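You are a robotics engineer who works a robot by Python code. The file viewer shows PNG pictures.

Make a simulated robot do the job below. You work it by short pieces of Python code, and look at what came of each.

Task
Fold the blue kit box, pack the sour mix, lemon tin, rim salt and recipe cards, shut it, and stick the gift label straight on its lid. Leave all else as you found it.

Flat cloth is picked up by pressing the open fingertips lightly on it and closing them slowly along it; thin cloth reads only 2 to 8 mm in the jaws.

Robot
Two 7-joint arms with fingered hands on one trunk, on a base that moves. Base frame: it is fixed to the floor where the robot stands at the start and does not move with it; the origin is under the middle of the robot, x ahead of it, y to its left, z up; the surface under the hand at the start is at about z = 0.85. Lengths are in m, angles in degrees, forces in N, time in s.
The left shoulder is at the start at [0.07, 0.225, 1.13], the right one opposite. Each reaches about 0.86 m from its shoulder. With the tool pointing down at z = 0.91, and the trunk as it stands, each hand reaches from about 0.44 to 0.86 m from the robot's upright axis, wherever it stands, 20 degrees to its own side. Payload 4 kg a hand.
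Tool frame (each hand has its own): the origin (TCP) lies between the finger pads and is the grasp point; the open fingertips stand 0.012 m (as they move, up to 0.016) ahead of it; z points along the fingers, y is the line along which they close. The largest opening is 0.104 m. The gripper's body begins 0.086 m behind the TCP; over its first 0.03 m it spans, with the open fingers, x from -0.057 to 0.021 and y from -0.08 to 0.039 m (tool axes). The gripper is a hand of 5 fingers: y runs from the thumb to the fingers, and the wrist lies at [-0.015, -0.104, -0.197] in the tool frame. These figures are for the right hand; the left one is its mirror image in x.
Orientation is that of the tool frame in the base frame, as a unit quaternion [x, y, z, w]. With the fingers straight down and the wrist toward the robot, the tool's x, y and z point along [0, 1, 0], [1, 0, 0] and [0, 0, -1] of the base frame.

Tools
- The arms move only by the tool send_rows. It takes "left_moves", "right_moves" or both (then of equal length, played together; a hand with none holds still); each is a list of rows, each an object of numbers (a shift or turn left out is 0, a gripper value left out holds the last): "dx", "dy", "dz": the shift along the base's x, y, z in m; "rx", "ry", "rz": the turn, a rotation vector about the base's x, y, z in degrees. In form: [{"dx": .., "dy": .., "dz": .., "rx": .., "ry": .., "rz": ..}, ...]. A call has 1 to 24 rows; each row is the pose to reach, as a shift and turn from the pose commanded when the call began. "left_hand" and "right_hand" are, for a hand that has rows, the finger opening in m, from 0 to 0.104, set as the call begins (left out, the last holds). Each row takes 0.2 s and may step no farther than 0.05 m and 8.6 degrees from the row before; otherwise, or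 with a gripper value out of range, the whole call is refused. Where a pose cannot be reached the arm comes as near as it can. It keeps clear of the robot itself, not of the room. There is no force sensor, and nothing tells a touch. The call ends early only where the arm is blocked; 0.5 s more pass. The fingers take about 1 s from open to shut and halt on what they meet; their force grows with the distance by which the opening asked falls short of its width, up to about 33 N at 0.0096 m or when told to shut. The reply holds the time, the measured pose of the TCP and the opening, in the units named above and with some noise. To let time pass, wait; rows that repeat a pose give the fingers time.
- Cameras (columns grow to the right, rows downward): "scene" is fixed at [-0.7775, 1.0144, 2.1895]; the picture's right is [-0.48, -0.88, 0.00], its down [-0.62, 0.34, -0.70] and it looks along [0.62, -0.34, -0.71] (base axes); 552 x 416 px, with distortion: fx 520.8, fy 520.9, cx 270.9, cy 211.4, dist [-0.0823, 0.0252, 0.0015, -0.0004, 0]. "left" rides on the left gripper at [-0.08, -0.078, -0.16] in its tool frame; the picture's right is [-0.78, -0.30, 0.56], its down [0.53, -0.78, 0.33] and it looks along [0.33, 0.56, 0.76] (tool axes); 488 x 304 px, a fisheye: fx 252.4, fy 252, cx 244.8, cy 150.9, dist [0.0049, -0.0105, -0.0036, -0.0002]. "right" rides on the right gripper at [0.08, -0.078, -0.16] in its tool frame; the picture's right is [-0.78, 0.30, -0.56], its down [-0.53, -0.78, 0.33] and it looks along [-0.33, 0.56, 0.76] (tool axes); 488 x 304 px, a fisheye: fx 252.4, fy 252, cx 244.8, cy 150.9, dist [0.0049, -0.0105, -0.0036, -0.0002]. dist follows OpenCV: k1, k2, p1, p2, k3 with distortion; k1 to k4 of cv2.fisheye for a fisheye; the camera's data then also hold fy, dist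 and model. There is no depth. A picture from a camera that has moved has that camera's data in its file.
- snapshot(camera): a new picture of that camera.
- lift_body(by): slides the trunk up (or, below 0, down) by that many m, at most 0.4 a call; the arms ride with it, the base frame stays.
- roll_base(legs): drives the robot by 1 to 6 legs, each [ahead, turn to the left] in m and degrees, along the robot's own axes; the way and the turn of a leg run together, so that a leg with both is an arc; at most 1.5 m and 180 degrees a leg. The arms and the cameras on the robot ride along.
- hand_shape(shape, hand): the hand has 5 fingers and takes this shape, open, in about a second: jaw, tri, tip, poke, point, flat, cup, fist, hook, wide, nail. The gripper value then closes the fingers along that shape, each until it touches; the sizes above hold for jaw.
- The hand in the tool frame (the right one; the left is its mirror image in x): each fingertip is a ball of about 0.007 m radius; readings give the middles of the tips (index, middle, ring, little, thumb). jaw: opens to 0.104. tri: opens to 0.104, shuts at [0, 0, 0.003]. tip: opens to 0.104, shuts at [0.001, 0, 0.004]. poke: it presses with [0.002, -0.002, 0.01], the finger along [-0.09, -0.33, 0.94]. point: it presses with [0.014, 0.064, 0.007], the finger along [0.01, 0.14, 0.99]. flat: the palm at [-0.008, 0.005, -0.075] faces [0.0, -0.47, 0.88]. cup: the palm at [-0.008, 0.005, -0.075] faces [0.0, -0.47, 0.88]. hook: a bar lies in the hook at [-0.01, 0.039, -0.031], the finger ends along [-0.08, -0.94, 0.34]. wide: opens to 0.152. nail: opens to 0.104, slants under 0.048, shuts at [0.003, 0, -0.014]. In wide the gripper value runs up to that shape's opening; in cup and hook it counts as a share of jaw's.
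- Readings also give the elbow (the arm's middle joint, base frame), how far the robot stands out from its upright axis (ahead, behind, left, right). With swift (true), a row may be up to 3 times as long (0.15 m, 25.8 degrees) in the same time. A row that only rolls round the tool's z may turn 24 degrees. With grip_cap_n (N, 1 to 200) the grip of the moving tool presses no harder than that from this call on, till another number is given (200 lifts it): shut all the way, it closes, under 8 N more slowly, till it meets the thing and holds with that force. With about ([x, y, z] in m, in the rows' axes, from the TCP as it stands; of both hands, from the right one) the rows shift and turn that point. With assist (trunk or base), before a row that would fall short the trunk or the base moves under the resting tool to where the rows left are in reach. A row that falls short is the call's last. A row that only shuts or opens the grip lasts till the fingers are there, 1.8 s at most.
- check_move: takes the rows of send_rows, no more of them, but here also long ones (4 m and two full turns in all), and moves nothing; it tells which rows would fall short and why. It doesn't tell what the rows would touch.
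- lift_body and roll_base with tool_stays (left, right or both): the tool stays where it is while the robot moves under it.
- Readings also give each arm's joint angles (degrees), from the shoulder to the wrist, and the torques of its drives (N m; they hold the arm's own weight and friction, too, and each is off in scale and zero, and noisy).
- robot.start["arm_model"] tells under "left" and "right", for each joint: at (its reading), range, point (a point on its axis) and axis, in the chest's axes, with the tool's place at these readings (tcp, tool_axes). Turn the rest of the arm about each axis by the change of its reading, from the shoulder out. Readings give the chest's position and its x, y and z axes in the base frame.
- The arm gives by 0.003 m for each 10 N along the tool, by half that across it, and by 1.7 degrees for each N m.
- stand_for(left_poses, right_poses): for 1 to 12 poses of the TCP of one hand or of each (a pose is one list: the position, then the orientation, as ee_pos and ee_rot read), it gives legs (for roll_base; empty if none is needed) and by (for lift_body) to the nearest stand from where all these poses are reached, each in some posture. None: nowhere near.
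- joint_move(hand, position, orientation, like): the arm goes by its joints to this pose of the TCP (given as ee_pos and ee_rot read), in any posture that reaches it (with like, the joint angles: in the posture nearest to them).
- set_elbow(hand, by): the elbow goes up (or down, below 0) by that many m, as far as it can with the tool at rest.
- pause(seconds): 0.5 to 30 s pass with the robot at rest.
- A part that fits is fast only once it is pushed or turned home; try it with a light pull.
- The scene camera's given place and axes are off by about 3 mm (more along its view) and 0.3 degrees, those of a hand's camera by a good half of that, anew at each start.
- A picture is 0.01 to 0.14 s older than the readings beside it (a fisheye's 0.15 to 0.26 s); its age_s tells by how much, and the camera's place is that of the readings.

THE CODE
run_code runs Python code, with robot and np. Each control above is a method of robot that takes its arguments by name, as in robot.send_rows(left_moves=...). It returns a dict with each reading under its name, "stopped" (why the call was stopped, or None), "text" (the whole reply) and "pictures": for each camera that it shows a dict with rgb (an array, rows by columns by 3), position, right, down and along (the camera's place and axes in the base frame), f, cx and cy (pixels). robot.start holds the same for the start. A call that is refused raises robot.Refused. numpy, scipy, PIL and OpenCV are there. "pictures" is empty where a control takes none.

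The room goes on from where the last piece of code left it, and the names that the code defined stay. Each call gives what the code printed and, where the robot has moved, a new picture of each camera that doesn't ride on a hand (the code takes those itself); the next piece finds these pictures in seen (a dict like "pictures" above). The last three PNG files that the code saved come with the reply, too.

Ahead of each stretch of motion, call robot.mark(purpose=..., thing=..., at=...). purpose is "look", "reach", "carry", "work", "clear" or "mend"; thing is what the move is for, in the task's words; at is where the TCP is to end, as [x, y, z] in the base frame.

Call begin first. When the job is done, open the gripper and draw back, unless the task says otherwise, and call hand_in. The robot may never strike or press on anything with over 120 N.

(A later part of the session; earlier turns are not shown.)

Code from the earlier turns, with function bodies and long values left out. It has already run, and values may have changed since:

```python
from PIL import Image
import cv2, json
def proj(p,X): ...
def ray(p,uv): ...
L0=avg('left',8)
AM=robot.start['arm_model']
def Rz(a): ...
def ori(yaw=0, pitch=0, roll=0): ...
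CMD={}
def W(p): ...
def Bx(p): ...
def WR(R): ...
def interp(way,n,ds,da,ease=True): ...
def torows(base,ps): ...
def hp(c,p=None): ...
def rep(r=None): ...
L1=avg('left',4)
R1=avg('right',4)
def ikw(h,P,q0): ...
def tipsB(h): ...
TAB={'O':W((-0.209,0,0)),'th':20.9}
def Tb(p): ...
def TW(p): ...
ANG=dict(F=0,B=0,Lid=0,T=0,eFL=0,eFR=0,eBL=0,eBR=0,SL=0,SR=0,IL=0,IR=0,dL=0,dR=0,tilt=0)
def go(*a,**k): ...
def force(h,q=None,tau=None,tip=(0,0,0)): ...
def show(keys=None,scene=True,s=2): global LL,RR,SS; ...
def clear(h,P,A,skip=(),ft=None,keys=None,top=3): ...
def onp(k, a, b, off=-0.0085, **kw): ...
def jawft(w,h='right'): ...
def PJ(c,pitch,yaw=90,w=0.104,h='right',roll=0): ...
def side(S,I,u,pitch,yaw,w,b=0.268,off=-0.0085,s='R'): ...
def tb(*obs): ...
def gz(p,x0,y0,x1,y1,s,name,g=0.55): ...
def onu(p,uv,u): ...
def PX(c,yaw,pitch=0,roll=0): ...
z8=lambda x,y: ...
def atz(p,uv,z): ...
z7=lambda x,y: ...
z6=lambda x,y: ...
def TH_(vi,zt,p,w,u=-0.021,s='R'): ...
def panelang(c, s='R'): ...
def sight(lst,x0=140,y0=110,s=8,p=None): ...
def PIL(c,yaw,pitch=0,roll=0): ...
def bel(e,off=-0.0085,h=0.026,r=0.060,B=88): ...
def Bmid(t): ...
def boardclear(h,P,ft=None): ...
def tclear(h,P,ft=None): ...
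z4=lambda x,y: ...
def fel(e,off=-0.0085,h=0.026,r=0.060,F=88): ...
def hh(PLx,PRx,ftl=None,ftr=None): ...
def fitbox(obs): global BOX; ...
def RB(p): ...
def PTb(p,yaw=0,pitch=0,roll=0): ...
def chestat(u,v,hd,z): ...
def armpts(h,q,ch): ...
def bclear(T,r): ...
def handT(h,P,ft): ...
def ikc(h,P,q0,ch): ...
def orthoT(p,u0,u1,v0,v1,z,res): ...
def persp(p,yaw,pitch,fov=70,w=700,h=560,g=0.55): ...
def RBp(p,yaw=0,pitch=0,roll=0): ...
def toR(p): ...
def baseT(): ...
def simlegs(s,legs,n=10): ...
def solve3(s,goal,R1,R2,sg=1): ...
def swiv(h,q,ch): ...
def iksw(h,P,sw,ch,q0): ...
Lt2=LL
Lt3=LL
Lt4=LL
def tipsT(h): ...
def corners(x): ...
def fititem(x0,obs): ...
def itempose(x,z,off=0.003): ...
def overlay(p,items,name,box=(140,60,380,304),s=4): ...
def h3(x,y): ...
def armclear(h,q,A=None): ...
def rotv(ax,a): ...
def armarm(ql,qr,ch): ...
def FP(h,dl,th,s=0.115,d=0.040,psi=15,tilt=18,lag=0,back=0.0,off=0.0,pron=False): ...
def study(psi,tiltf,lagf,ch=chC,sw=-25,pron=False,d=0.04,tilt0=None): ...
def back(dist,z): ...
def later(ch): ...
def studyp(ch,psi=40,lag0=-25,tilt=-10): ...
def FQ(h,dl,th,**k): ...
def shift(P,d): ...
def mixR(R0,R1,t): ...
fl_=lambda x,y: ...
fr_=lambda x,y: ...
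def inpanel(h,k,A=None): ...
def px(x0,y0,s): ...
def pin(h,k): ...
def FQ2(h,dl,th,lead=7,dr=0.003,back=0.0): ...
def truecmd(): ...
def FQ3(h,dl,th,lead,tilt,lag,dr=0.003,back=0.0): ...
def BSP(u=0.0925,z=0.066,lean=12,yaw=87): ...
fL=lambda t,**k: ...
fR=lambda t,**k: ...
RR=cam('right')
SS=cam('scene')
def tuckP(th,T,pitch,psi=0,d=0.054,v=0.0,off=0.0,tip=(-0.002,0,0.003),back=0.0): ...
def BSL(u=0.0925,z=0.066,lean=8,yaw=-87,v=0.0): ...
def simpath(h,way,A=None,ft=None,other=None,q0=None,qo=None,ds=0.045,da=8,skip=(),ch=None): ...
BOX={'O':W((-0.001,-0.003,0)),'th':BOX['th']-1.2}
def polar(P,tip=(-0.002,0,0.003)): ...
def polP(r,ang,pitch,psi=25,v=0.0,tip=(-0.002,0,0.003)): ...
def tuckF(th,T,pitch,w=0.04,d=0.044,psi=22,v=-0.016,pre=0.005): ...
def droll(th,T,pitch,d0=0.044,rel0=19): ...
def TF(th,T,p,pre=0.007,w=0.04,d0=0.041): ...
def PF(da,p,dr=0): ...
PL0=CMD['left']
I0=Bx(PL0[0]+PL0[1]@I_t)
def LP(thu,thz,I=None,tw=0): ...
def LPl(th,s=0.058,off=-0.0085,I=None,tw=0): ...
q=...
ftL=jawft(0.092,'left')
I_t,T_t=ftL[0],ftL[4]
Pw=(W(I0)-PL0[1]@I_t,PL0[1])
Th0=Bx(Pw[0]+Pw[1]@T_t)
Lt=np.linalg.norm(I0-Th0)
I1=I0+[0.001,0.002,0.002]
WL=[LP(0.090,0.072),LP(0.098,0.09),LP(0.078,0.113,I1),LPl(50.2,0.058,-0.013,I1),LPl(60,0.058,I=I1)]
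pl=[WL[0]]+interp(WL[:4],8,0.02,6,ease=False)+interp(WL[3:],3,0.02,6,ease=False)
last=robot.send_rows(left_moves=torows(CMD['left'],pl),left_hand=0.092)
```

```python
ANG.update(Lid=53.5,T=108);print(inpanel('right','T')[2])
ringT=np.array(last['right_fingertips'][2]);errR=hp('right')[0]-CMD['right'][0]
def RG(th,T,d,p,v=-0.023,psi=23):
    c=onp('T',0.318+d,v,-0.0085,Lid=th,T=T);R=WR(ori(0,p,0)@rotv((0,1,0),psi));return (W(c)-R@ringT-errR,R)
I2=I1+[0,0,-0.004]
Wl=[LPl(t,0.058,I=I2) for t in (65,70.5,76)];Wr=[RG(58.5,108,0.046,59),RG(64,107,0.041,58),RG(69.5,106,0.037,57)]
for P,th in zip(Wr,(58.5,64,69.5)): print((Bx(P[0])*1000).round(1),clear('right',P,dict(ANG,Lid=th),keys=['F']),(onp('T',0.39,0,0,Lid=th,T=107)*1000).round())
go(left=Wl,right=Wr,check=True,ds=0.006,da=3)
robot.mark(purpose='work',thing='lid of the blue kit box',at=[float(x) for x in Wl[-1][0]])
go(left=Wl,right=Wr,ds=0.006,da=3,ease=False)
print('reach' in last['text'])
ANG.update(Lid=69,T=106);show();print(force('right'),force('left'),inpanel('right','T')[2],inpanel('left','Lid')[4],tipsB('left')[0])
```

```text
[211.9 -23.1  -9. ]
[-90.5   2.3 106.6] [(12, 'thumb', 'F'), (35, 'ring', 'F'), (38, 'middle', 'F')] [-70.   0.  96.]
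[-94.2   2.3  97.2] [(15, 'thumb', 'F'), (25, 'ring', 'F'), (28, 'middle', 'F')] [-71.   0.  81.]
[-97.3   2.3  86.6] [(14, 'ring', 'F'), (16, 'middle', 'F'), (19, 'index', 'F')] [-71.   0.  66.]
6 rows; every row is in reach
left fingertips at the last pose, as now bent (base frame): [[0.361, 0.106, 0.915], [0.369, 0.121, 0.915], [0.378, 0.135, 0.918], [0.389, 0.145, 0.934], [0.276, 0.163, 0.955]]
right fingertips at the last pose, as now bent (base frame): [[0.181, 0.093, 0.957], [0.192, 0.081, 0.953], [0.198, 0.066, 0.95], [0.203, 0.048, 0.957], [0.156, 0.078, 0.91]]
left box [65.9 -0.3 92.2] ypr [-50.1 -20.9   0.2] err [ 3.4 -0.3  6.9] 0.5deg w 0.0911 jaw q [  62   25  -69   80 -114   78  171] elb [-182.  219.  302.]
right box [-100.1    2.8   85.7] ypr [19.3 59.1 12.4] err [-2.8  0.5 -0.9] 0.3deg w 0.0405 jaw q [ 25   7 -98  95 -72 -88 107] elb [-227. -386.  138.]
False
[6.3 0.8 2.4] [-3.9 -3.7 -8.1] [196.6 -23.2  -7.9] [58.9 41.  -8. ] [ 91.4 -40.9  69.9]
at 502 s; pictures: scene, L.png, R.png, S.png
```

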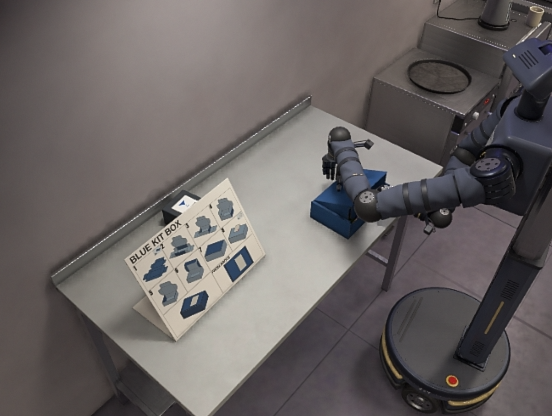

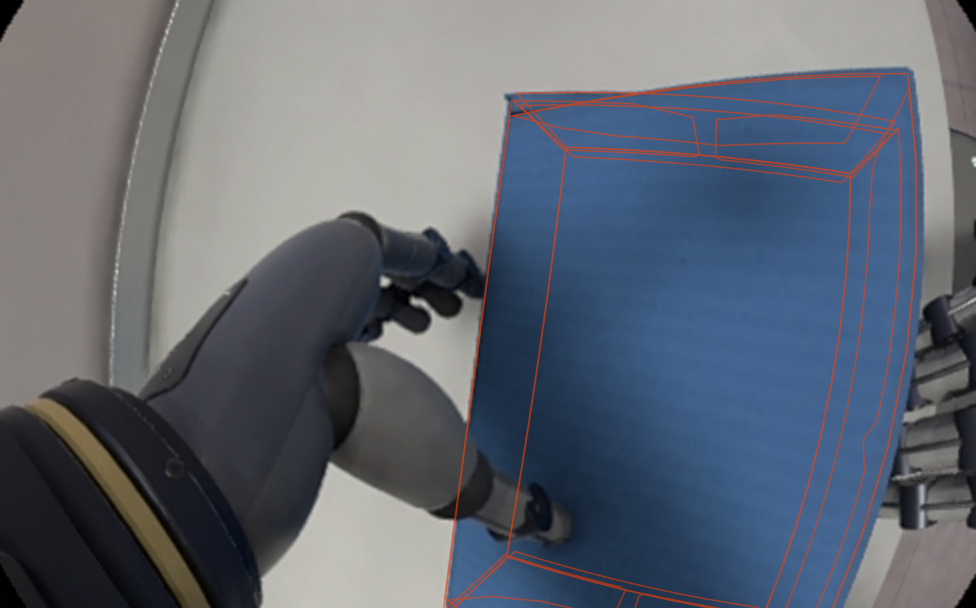

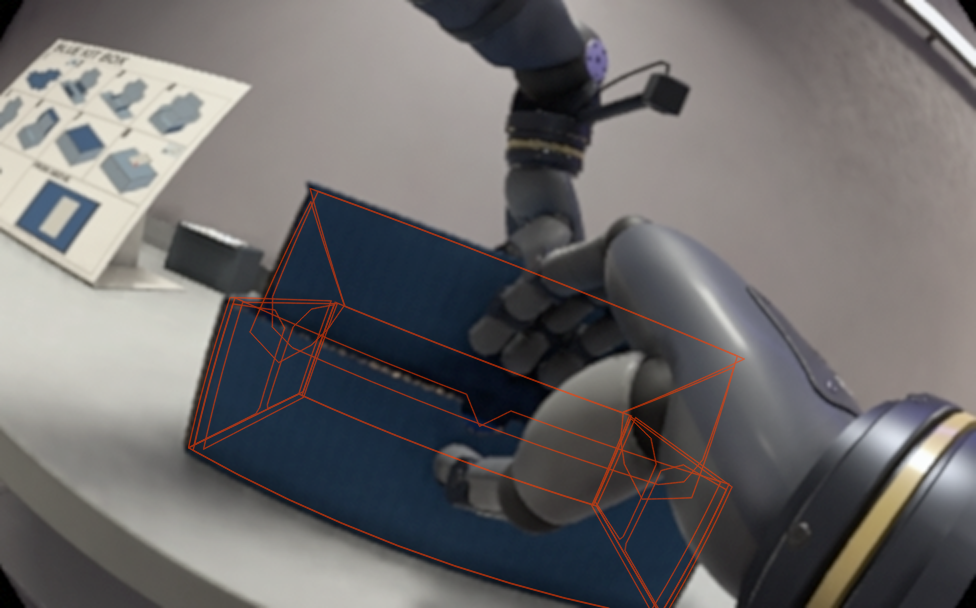

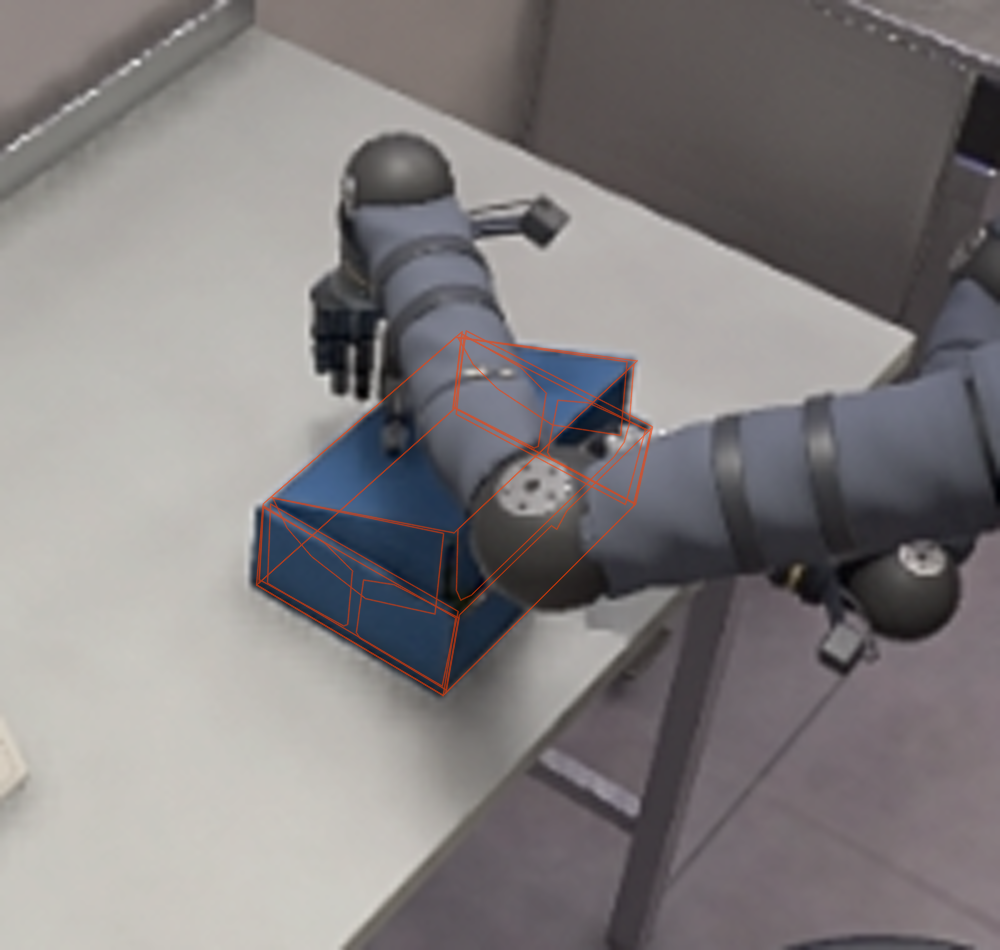

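```python
gz(RR,90,80,370,304,4,'a.png',0.4)
gz(SS,320,170,400,245,12,'b.png',0.5)
```

```text
at 502 s; pictures: a.png, b.png
```

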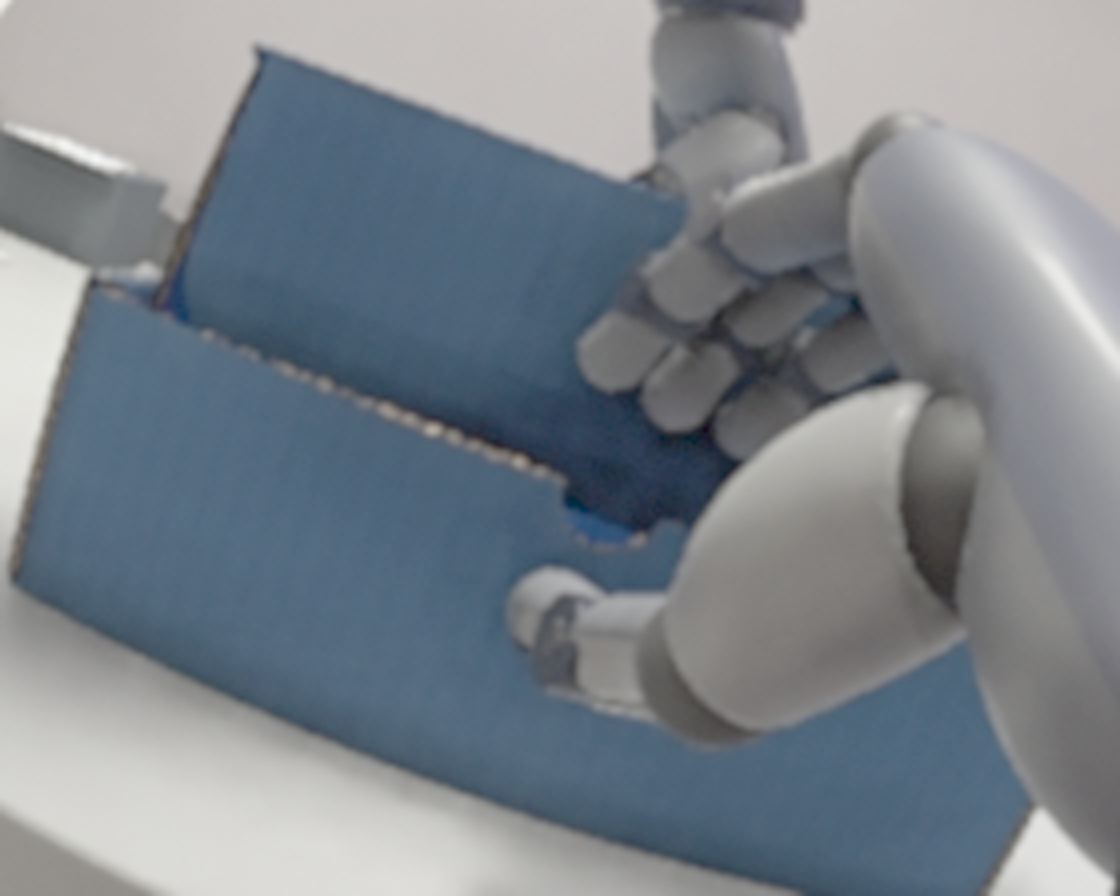

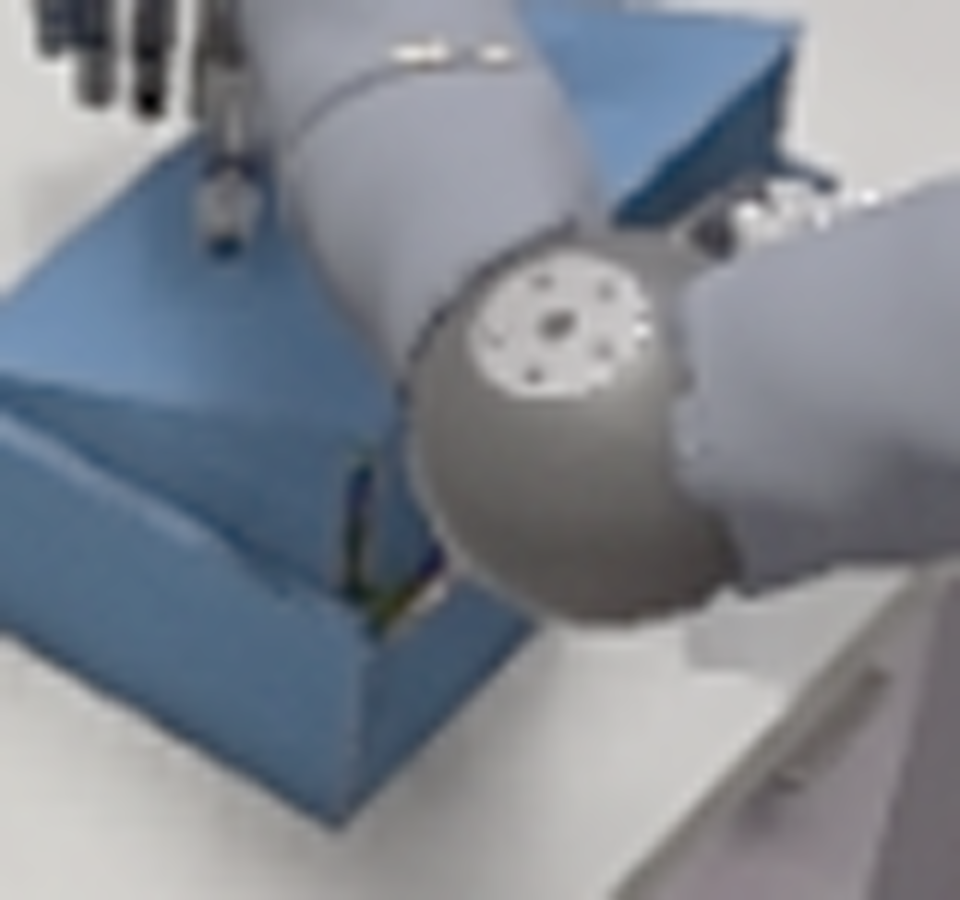

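```python
names=[k for k,v in globals().items() if isinstance(v,dict) and 'rgb' in v and 'position' in v]
X=TW(np.array([0.54,0.43,0.07]));out=[]
for k in names:
    p=globals()[k]
    try: uv=proj(p,X)[0]
    except Exception as e: continue
    H,Wd=p['rgb'].shape[:2];dist=np.linalg.norm(np.array(p['position'])-X)
    if 10<uv[0]<Wd-10 and 10<uv[1]<H-10 and (X-p['position'])@np.array(p['along'])>0: out.append((round(dist,2),k,uv.round(),Tb(np.array(p['position'])).round(2)))
out.sort(key=lambda t:t[0])
for o in out: print(o)
```

```text
(np.float64(0.38), 'Lt4', array([170.,  35.]), array([0.45, 0.78, 0.21]))
(np.float64(0.4), 'L0', array([176., 209.]), array([0.29, 0.25, 0.33]))
(np.float64(0.56), 'L3', array([ 40., 284.]), array([0.13, 0.07, 0.17]))
(np.float64(0.56), 'Lt3', array([213.,  64.]), array([0.43, 0.89, 0.37]))
(np.float64(0.58), 'L2', array([ 53., 282.]), array([0.11, 0.07, 0.21]))
(np.float64(0.62), 'R1', array([65., 35.]), array([0.24, 0.13, 0.51]))
(np.float64(0.67), 'Lt2', array([258., 104.]), array([0.43, 0.89, 0.55]))
(np.float64(0.69), 'L1', array([174., 145.]), array([0.03, 0.19, 0.46]))
(np.float64(0.71), 'Rt3', array([277.,  19.]), array([0.02, 0.06, 0.36]))
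(np.float64(0.79), 'RR', array([105., 117.]), array([-0.14,  0.02,  0.12]))
(np.float64(0.8), 'Rt2', array([239.,  58.]), array([0.01, 0.06, 0.55]))
(np.float64(0.81), 'Ra2', array([295.,  40.]), array([ 0.04, -0.1 ,  0.42]))
(np.float64(0.83), 'RRj', array([406., 121.]), array([-0.11, -0.08,  0.2 ]))
(np.float64(0.85), 'R5', array([368., 146.]), array([-0.1 , -0.11,  0.19]))
(np.float64(1.81), 'SS', array([188., 209.]), array([-0.49,  1.21,  1.34]))
(np.float64(1.81), 'St1', array([188., 209.]), array([-0.49,  1.21,  1.34]))
(np.float64(1.82), 'S0', array([190., 210.]), array([-0.5 ,  1.22,  1.34]))
(np.float64(1.82), 'S1', array([190., 210.]), array([-0.5 ,  1.22,  1.34]))
(np.float64(1.82), 'S3', array([190., 210.]), array([-0.5 ,  1.22,  1.34]))
at 502 s; pictures: none, as the robot has not moved
```

```python
def crop(p,X,r,s,g=0.8):
    uv=proj(p,X)[0];H,Wd=p['rgb'].shape[:2];x0=int(np.clip(uv[0]-r,0,Wd-2*r));y0=int(np.clip(uv[1]-r,0,H-2*r))
    im=np.clip(255*(p['rgb'][y0:y0+2*r,x0:x0+2*r]/255.)**g,0,255).astype(np.uint8);print(x0,y0,s)
    return cv2.resize(im,None,fx=s,fy=s,interpolation=cv2.INTER_CUBIC)
X=TW(np.array([0.56,0.43,0.06]))
Image.fromarray(np.hstack([crop(Lt4,X,70,5),crop(L0,X,70,5)])).save('a.png')
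Image.fromarray(np.hstack([crop(Lt3,X,44,8),crop(R1,X,44,8)])).save('b.png')
Image.fromarray(np.hstack([crop(Lt2,X,44,8),crop(L1,X,44,8)])).save('c.png')
```

```text
95 0 5
105 132 5
165 28 8
27 0 8
210 65 8
130 98 8
at 502 s; pictures: a.png, b.png, c.png
```

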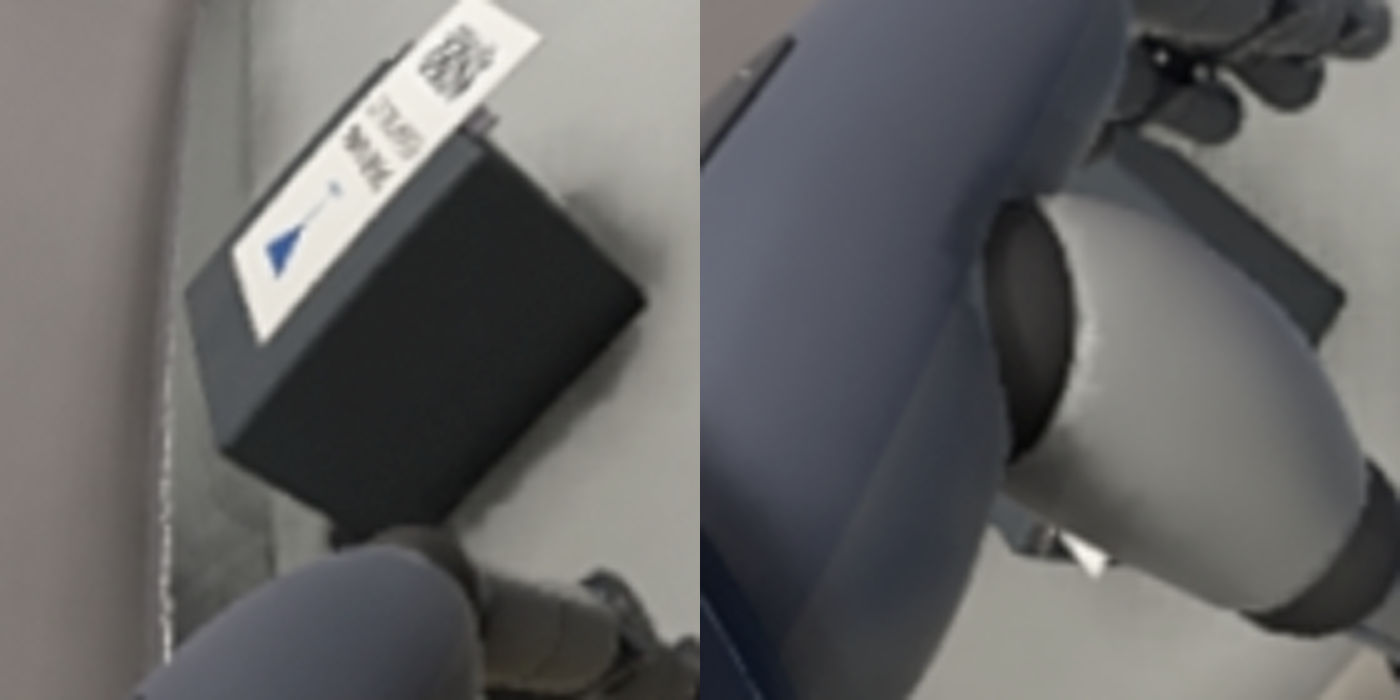

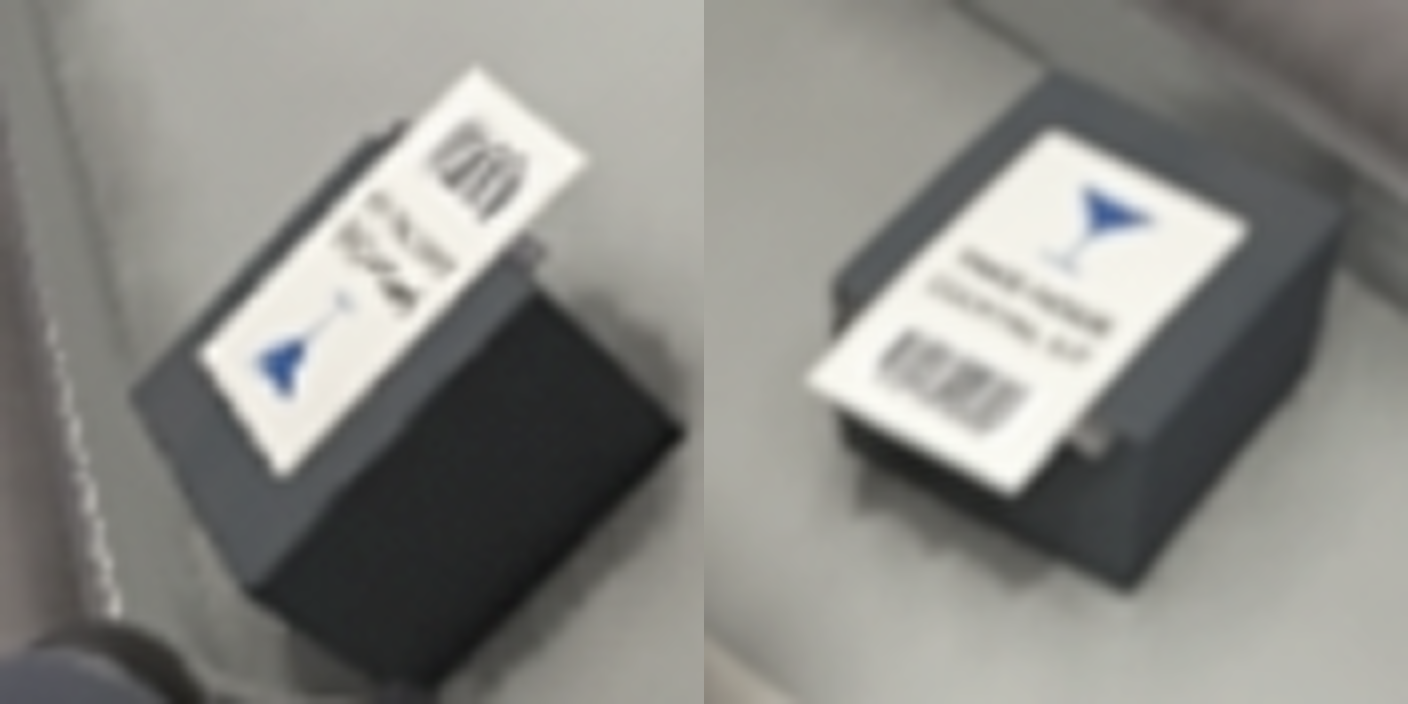

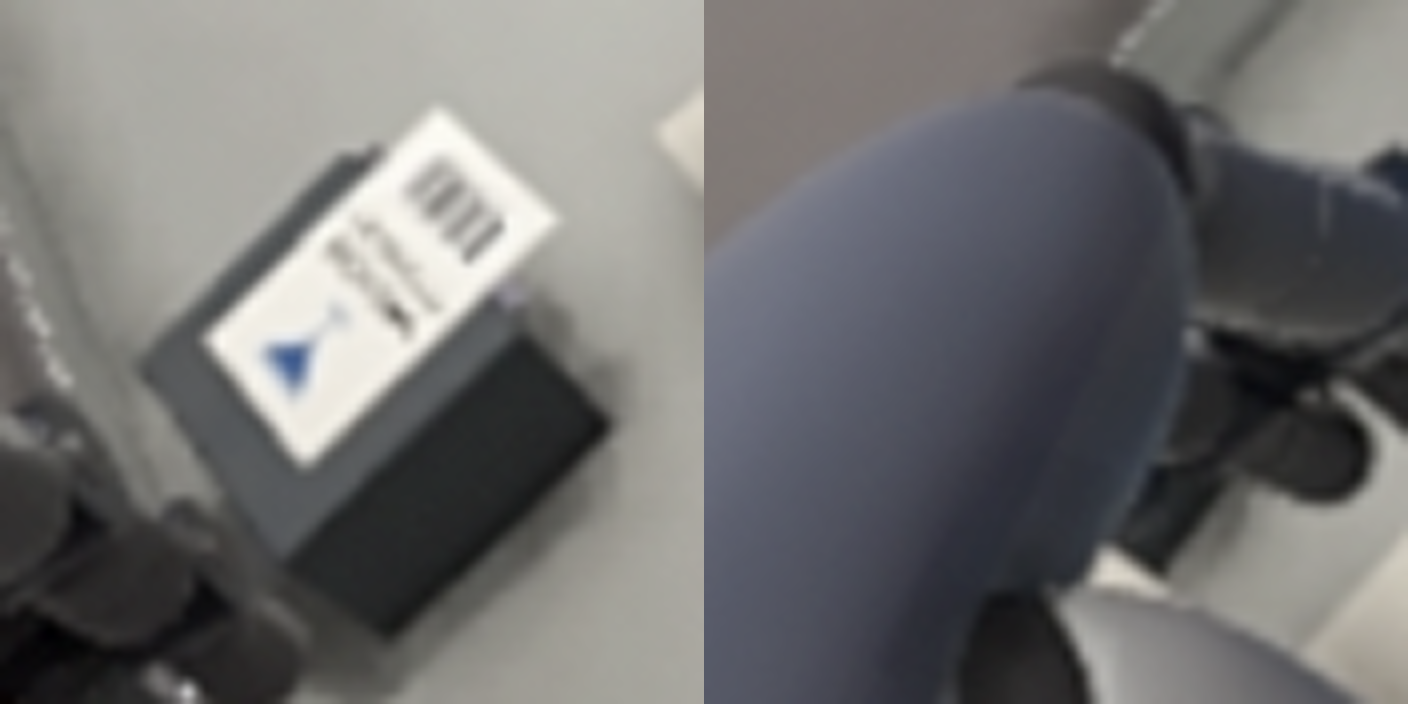

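```python
f4=px(95,0,5);f3=px(165,28,8);f2=px(210,65,8);f1=lambda x,y:px(27,0,8)(x-704,y)
C={'FR':[(Lt3,f3(477,66)),(Lt2,f2(438,104)),(R1,f1(1016,499))],
'FL':[(Lt4,f4(545,36)),(Lt3,f3(592,160)),(Lt2,f2(564,218)),(R1,f1(803,380))],
'BL':[(Lt4,f4(263,346)),(Lt3,f3(282,481)),(Lt2,f2(305,470)),(R1,f1(1050,127))],
'BR':[(Lt4,f4(229,247)),(Lt3,f3(196,353)),(Lt2,f2(200,340)),(R1,f1(1250,228))],
'dFLt':[(Lt4,f4(487,146)),(Lt3,f3(538,281)),(Lt2,f2(522,328)),(R1,f1(834,281))],
'dFLb':[(Lt4,f4(648,300)),(Lt3,f3(688,432)),(Lt2,f2(614,423)),(R1,f1(842,440))],
'dBLt':[(Lt4,f4(221,452)),(Lt3,f3(251,592)),(Lt2,f2(287,567)),(R1,f1(1050,68))],
'dBRt':[(Lt4,f4(184,295)),(Lt3,f3(130,395)),(Lt2,f2(139,372)),(R1,f1(1343,205))]}
def tri2(obs):
    A=np.zeros((3,3));b=np.zeros(3)
    for p,uv in obs:
        d=ray(p,uv)[0];d=d/np.linalg.norm(d);M=np.eye(3)-np.outer(d,d);A+=M;b+=M@p['position']
    X=np.linalg.solve(A,b);return X,[round(float(np.linalg.norm(proj(p,X)[0]-uv)),1) for p,uv in obs]
LC={}
for k,o in C.items():
    X,r=tri2(o);X2,r2=tri2(o[:-1]);LC[k]=Tb(X);print(k,(Tb(X)*1000).round(1),r,(Tb(X2)*1000).round(1),r2)
print(np.linalg.norm(LC['FL']-LC['BL']),np.linalg.norm(LC['FL']-LC['FR']),np.linalg.norm(LC['BR']-LC['BL']),np.degrees(np.arctan2(*(LC['BL']-LC['FL'])[[1,0]])))
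```

```text
FR [485.4 371.   73.7] [0.4, 0.5, 0.4] [486.5 363.6  68.6] [0.2, 0.2]
FL [473.9 449.5  74.5] [0.6, 0.3, 0.3, 0.1] [474.  448.1  73.6] [0.6, 0.3, 0.2]
BL [587.8 467.5  74.6] [0.5, 0.2, 0.4, 0.2] [589.1 464.3  72.3] [0.2, 0.2, 0.1]
BR [599.9 389.8  75.4] [0.2, 0.1, 0.6, 0.7] [601.  387.7  74.5] [0.4, 0.2, 0.3]
dFLt [503.7 472.7  72. ] [0.5, 0.6, 0.3, 0.4] [503.7 471.3  70.8] [0.0, 0.4, 0.3]
dFLb [504.8 473.1   2. ] [0.6, 0.5, 0.6, 0.2] [505.8 467.2  -3.4] [0.4, 0.4, 0.1]
dBLt [609.  491.7  71.8] [0.4, 0.2, 0.1, 0.3] [608.9 492.1  72.2] [0.2, 0.3, 0.1]
dBRt [628.  377.7  72.5] [0.2, 0.5, 0.4, 0.2] [628.  377.9  72.7] [0.2, 0.5, 0.3]
0.11529137840400021 0.07937347231030294 0.07872804273842286 9.015699303149658
at 502 s; pictures: none, as the robot has not moved
```

```python
ANG.update(Lid=68.5,T=98)
wR=0.06;ftR=jawft(wR);tipP=ftR[1]
def RP(c,p,psi=10):
    R=WR(ori(0,p,0)@rotv((0,1,0),psi));return (W(c)-R@tipP,R)
def RL(th,p,off=-0.0085,s=0.138,v=0.0): return RP(onp('Lid',0.159+s,v,off,Lid=th),p)
print(Bx(CMD['right'][0]+CMD['right'][1]@tipP))
Wr=[CMD['right'],RP((-0.092,-0.006,0.115),54,20),RP((-0.088,-0.004,0.150),45,15),RP((-0.062,0,0.158),38,10),RL(68.5,35,-0.012),RL(80,35),RL(91,35)]
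q=simpath('right',Wr[:5],ft=ftR,ds=0.02,da=6)
for th,P in zip((80,91),Wr[5:]): q,e,_=ikw('right',P,q);print(q.round(),e,clear('right',P,dict(ANG,Lid=th,T=90),ft=ftR,top=6),tclear('right',P,ftR))
```

```text
[-0.0704 -0.0063  0.1133]
[-111.    3.   88.] [ 24   6 -98  97 -71 -90 104] e0 (1, 'ring', 'T') arm (172, 'F') brd 409 hh 106 aa 243
[-120.    3.   96.] [ 23   4 -97 100 -69 -92  99] e0 (10, 'ring', 'T') arm (180, 'F') brd 414 hh 113 aa 223
[-119.    5.  115.] [ 23   3 -94 104 -64 -94  93] e0 (13, 'ring', 'T') arm (183, 'F') brd 416 hh 101 aa 191
[-114.    6.  131.] [ 23   0 -90 107 -59 -97  86] e0 (12, 'ring', 'Lid') arm (183, 'F') brd 415 hh 85 aa 159
[-99.   9. 138.] [ 24  -2 -86 107 -54 -98  81] e0 (7, 'middle', 'Lid') arm (174, 'F') brd 405 hh 69 aa 133
[-85.  10. 134.] [ 25  -2 -83 106 -50 -98  80] e0 (5, 'middle', 'Lid') arm (164, 'Lid') brd 397 hh 64 aa 129
[-73.  10. 127.] [ 25  -2 -81 105 -48 -96  80] e0 (2, 'middle', 'Lid') arm (154, 'Lid') brd 390 hh 64 aa 132
[ 23.  -1. -84. 102. -50. -94.  85.] 1.1695796223382165e-07 [(-1, 'middle', 'Lid'), (0, 'ring', 'Lid'), (1, 'index', 'Lid'), (9, 'little', 'Lid'), (12, 'index', 'T'), (12, 'little', 'T')] ('thumb', 66)
[ 22.  -1. -85.  98. -51. -93.  88.] 1.1798879362698933e-07 [(-1, 'middle', 'Lid'), (0, 'ring', 'Lid'), (2, 'index', 'Lid'), (11, 'little', 'Lid'), (13, 'index', 'T'), (13, 'middle', 'T')] ('thumb', 40)
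at 502 s; pictures: none, as the robot has not moved
```

```python
pr=interp(Wr[:5],7,0.02,6,ease=False)+interp([Wr[4],RL(78,35),RL(87,35)],6,0.01,4,ease=False)
PLn=CMD['left'];PLpark=(W((0.05,0.07,0.19)),WR(ori(-62,-5,0)))
PLu=(PLn[0]+Rz(BOX['th'])@np.array([0.015,0.005,0.035]),mixR(PLn[1],PLpark[1],0.3))
pll=[PLn]*9+interp([PLn,PLu,PLpark],6,0.03,6,ease=False)
pr=pr+[pr[-1]]*0
pr=pr[:7]+interp([Wr[4],RL(78,35),RL(87,35)],8,0.01,4,ease=False)
print(len(pr),len(pll),[hh(a,b,None,ftR)[0] for a,b in zip(pll,pr)],ikw('left',PLpark,last['left_joint angles'])[0].round())
r=robot.check_move(left_moves=torows(CMD['left'],pll),right_moves=torows(CMD['right'],pr));print(r['text'][:120])
robot.mark(purpose='work',thing='lid of the blue kit box',at=[float(x) for x in pr[-1][0]])
if 'every row is in reach' in r['text']:
    last=robot.send_rows(left_moves=torows(CMD['left'],pll),right_moves=torows(CMD['right'],pr),right_hand=wR);CMD['left']=pll[-1];CMD['right']=pr[-1]
    print(last['stopped'],'reach' in last['text']);rep()
    ANG.update(Lid=86,T=92);show();print(force('right'),inpanel('right','Lid'))
```

```text
15 15 [108, 113, 100, 86, 72, 64, 64, 69, 69, 76, 86, 94, 107, 118, 122] [ 61.  42. -55.  92. -95.  77. 150.]
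every row is in reach
left fingertips at the last pose, as now bent (base frame): [[0.32, 0.156, 1.033], [0.332, 0.169, 
None False
left box [ 50.2  71.  190.9] ypr [-62.2  -4.8  -0. ] err [0.2 1.  0.9] 0.3deg w 0.0907 jaw q [ 62  42 -56  92 -95  76 150] elb [-242.  299.  326.]
right box [-88.1  11.5  80.4] ypr [ 5.7 35.5  7.9] err [-0.4  1.3 -0.8] 0.3deg w 0.0604 jaw q [ 23  -1 -85 100 -50 -94  87] elb [-244. -341.  132.]
[ 3.9  1.6 -4.1] [[140.6  18.1  -7.2]
 [138.1   1.   -5.9]
 [137.9 -15.   -6.7]
 [143.2 -31.7 -14.9]
 [197.8  12.   40.6]]
at 506 s; pictures: scene, L.png, R.png, S.png
```

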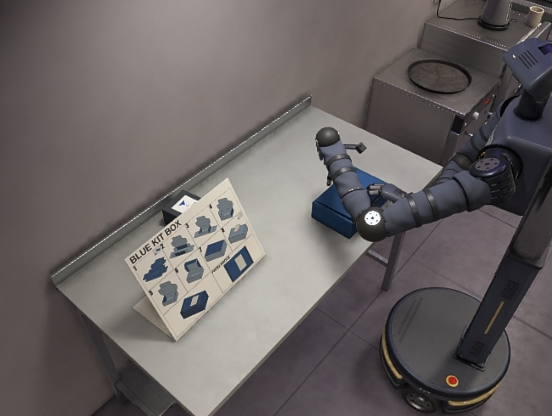

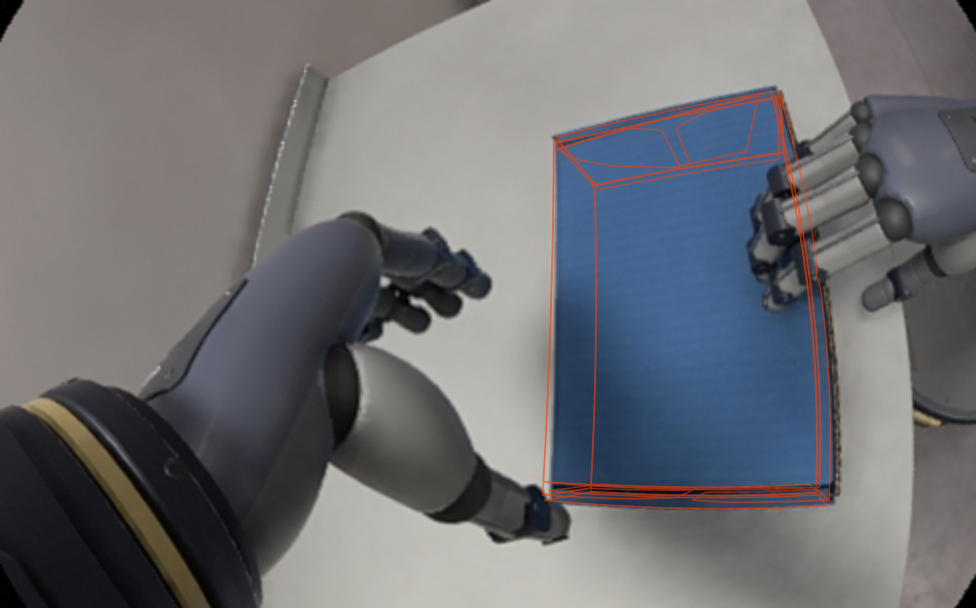

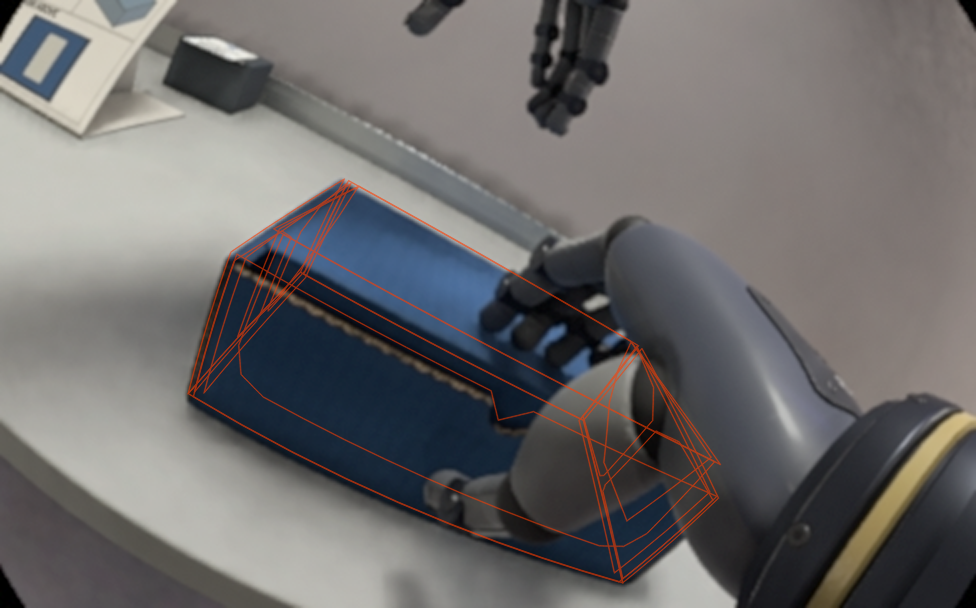

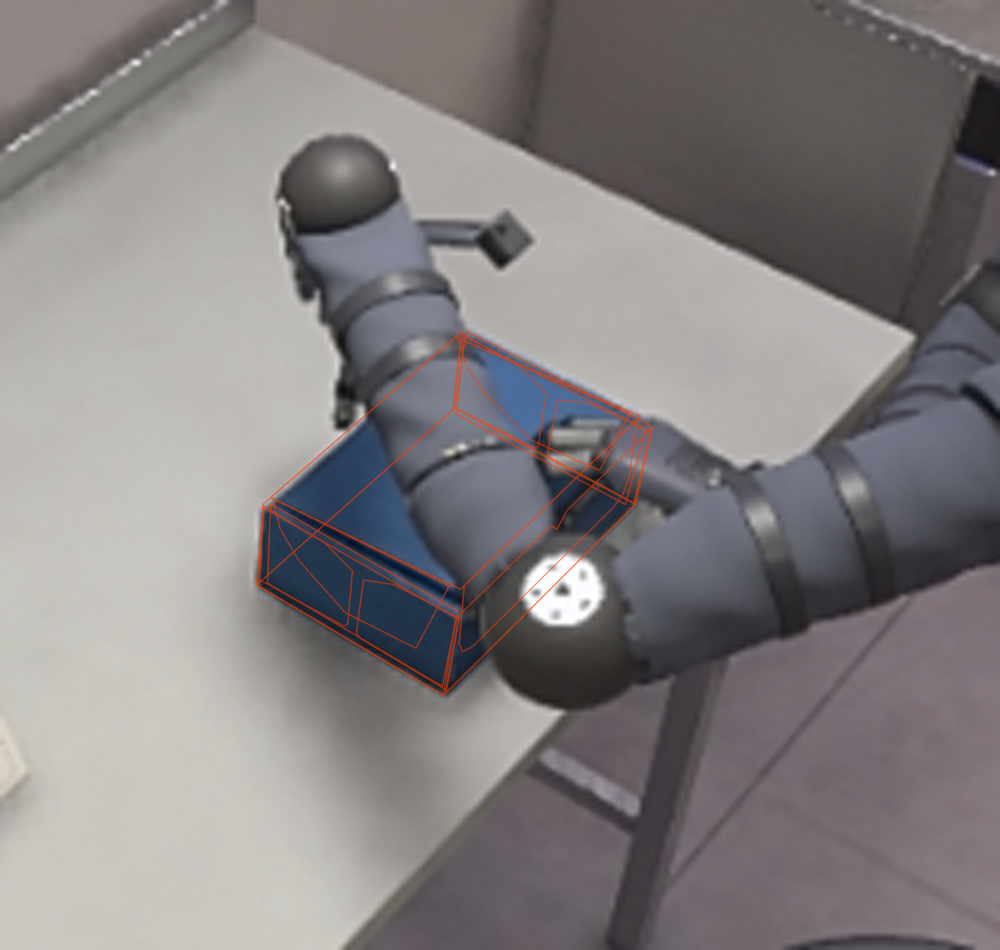

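```python
P=RL(92.3,35)
robot.mark(purpose='work',thing='lid of the blue kit box',at=[float(x) for x in P[0]])
go(right=P,ds=0.005,ease=False)
ANG.update(Lid=91.5,T=90);show();print(force('right'),inpanel('right','Lid'))
gz(RR,80,70,380,304,4,'S.png',0.5)
```

```text
left box [ 49.1  71.6 190.4] ypr [-62.3  -4.9   0.1] err [-0.9  1.6  0.4] 0.3deg w 0.0907 jaw q [ 62  42 -56  92 -95  76 150] elb [-242.  299.  326.]
right box [-90.8  12.7  69.2] ypr [ 5.8 35.6  7.9] err [-2.   2.6  0.7] 0.3deg w 0.0594 jaw q [ 22  -1 -86  98 -51 -93  89] elb [-249. -344.  133.]
[ 1.6 -0.8 -3.1] [[142.1  19.4  -9.5]
 [141.1   2.4  -7. ]
 [139.3 -13.7  -8.7]
 [143.8 -30.4 -17.4]
 [203.4  13.2  32.7]]
at 507 s; pictures: scene, L.png, R.png, S.png
```

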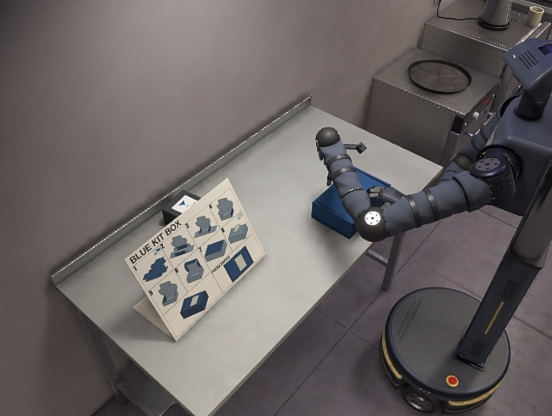

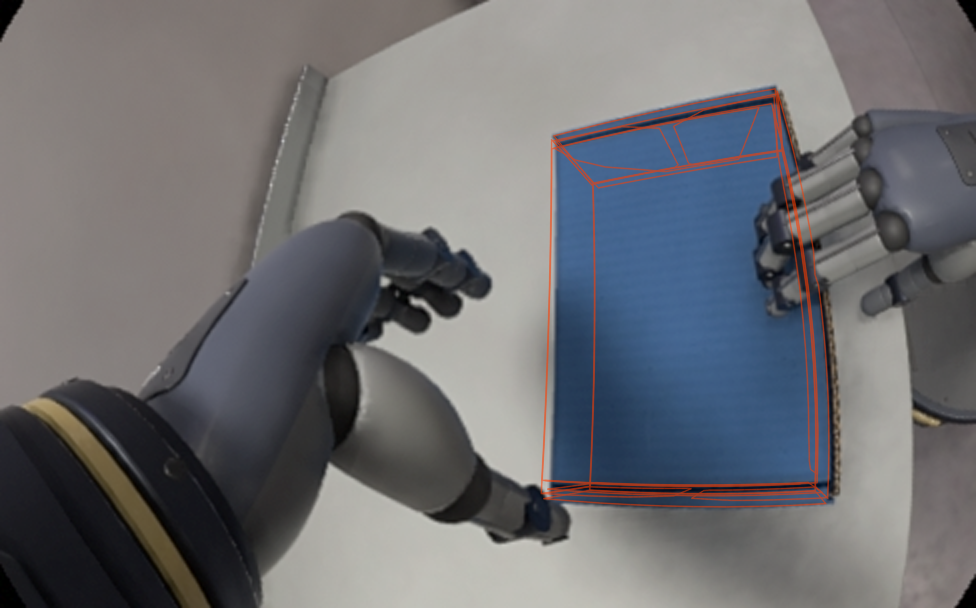

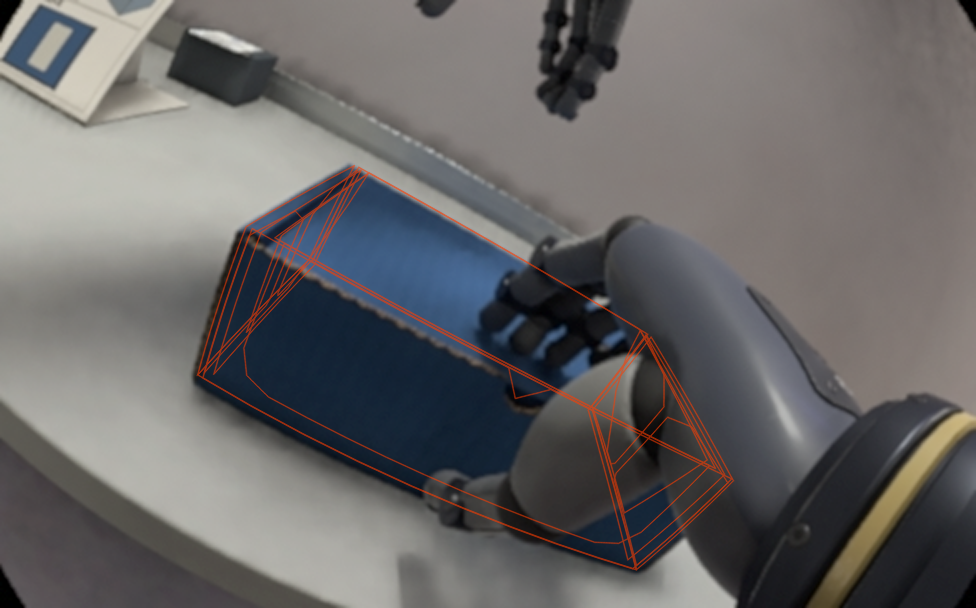

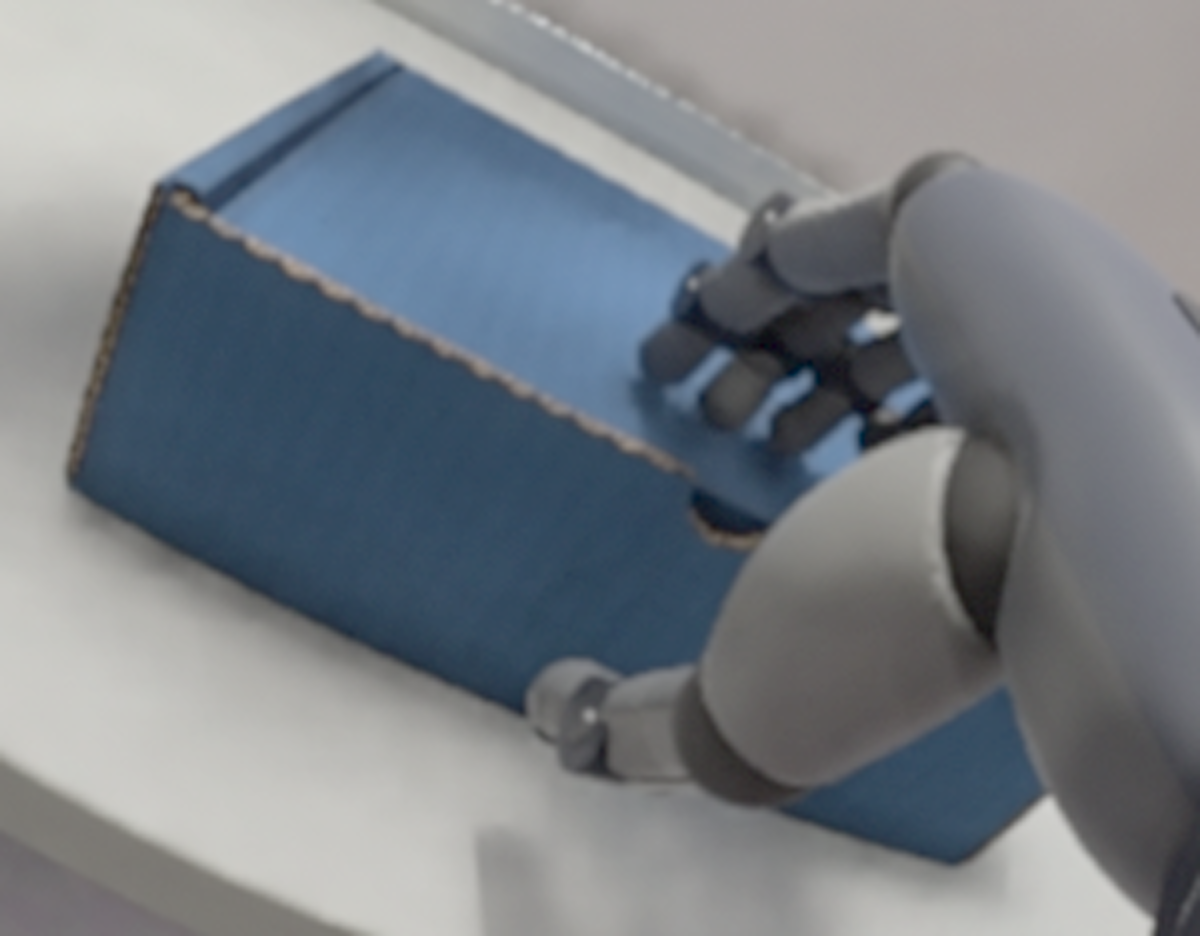

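```python
bar,r=tri2([(Lt4,f4(487,122)),(Lt3,f3(531,251)),(Lt2,f2(512,294))]);print(Tb(bar)*1000,r)
LO=(LC['FL']+LC['FR'])/2;la=np.radians(9.0);LA=np.array([np.cos(la),np.sin(la),0]);LB=np.array([-np.sin(la),np.cos(la),0])
for k,x in list(LC.items())+[('bar',Tb(bar))]: print(k,(np.array([(x-LO)@LA,(x-LO)@LB,x[2]])*1000).round(1))
print(baseT(),Tb(BOX['O']),BOX['th']-TAB['th'])
```

```text
[501.257  456.4587  69.4582] [0.2, 0.3, 0.1]
FR [ -0.4 -39.7  73.7]
FL [ 0.4 39.7 74.5]
BL [115.7  39.7  74.6]
BR [115.5 -39.   75.4]
dFLt [33.5 57.9 72. ]
dFLb [34.7 58.1  2. ]
dBLt [140.4  60.2  71.8]
dBRt [141.4 -55.3  72.5]
bar [28.6 42.3 69.5]
[-0.3179 -0.1704  8.9   ] [0.1534 0.0035 0.    ] -0.37299315259513577
at 507 s; pictures: none, as the robot has not moved
```

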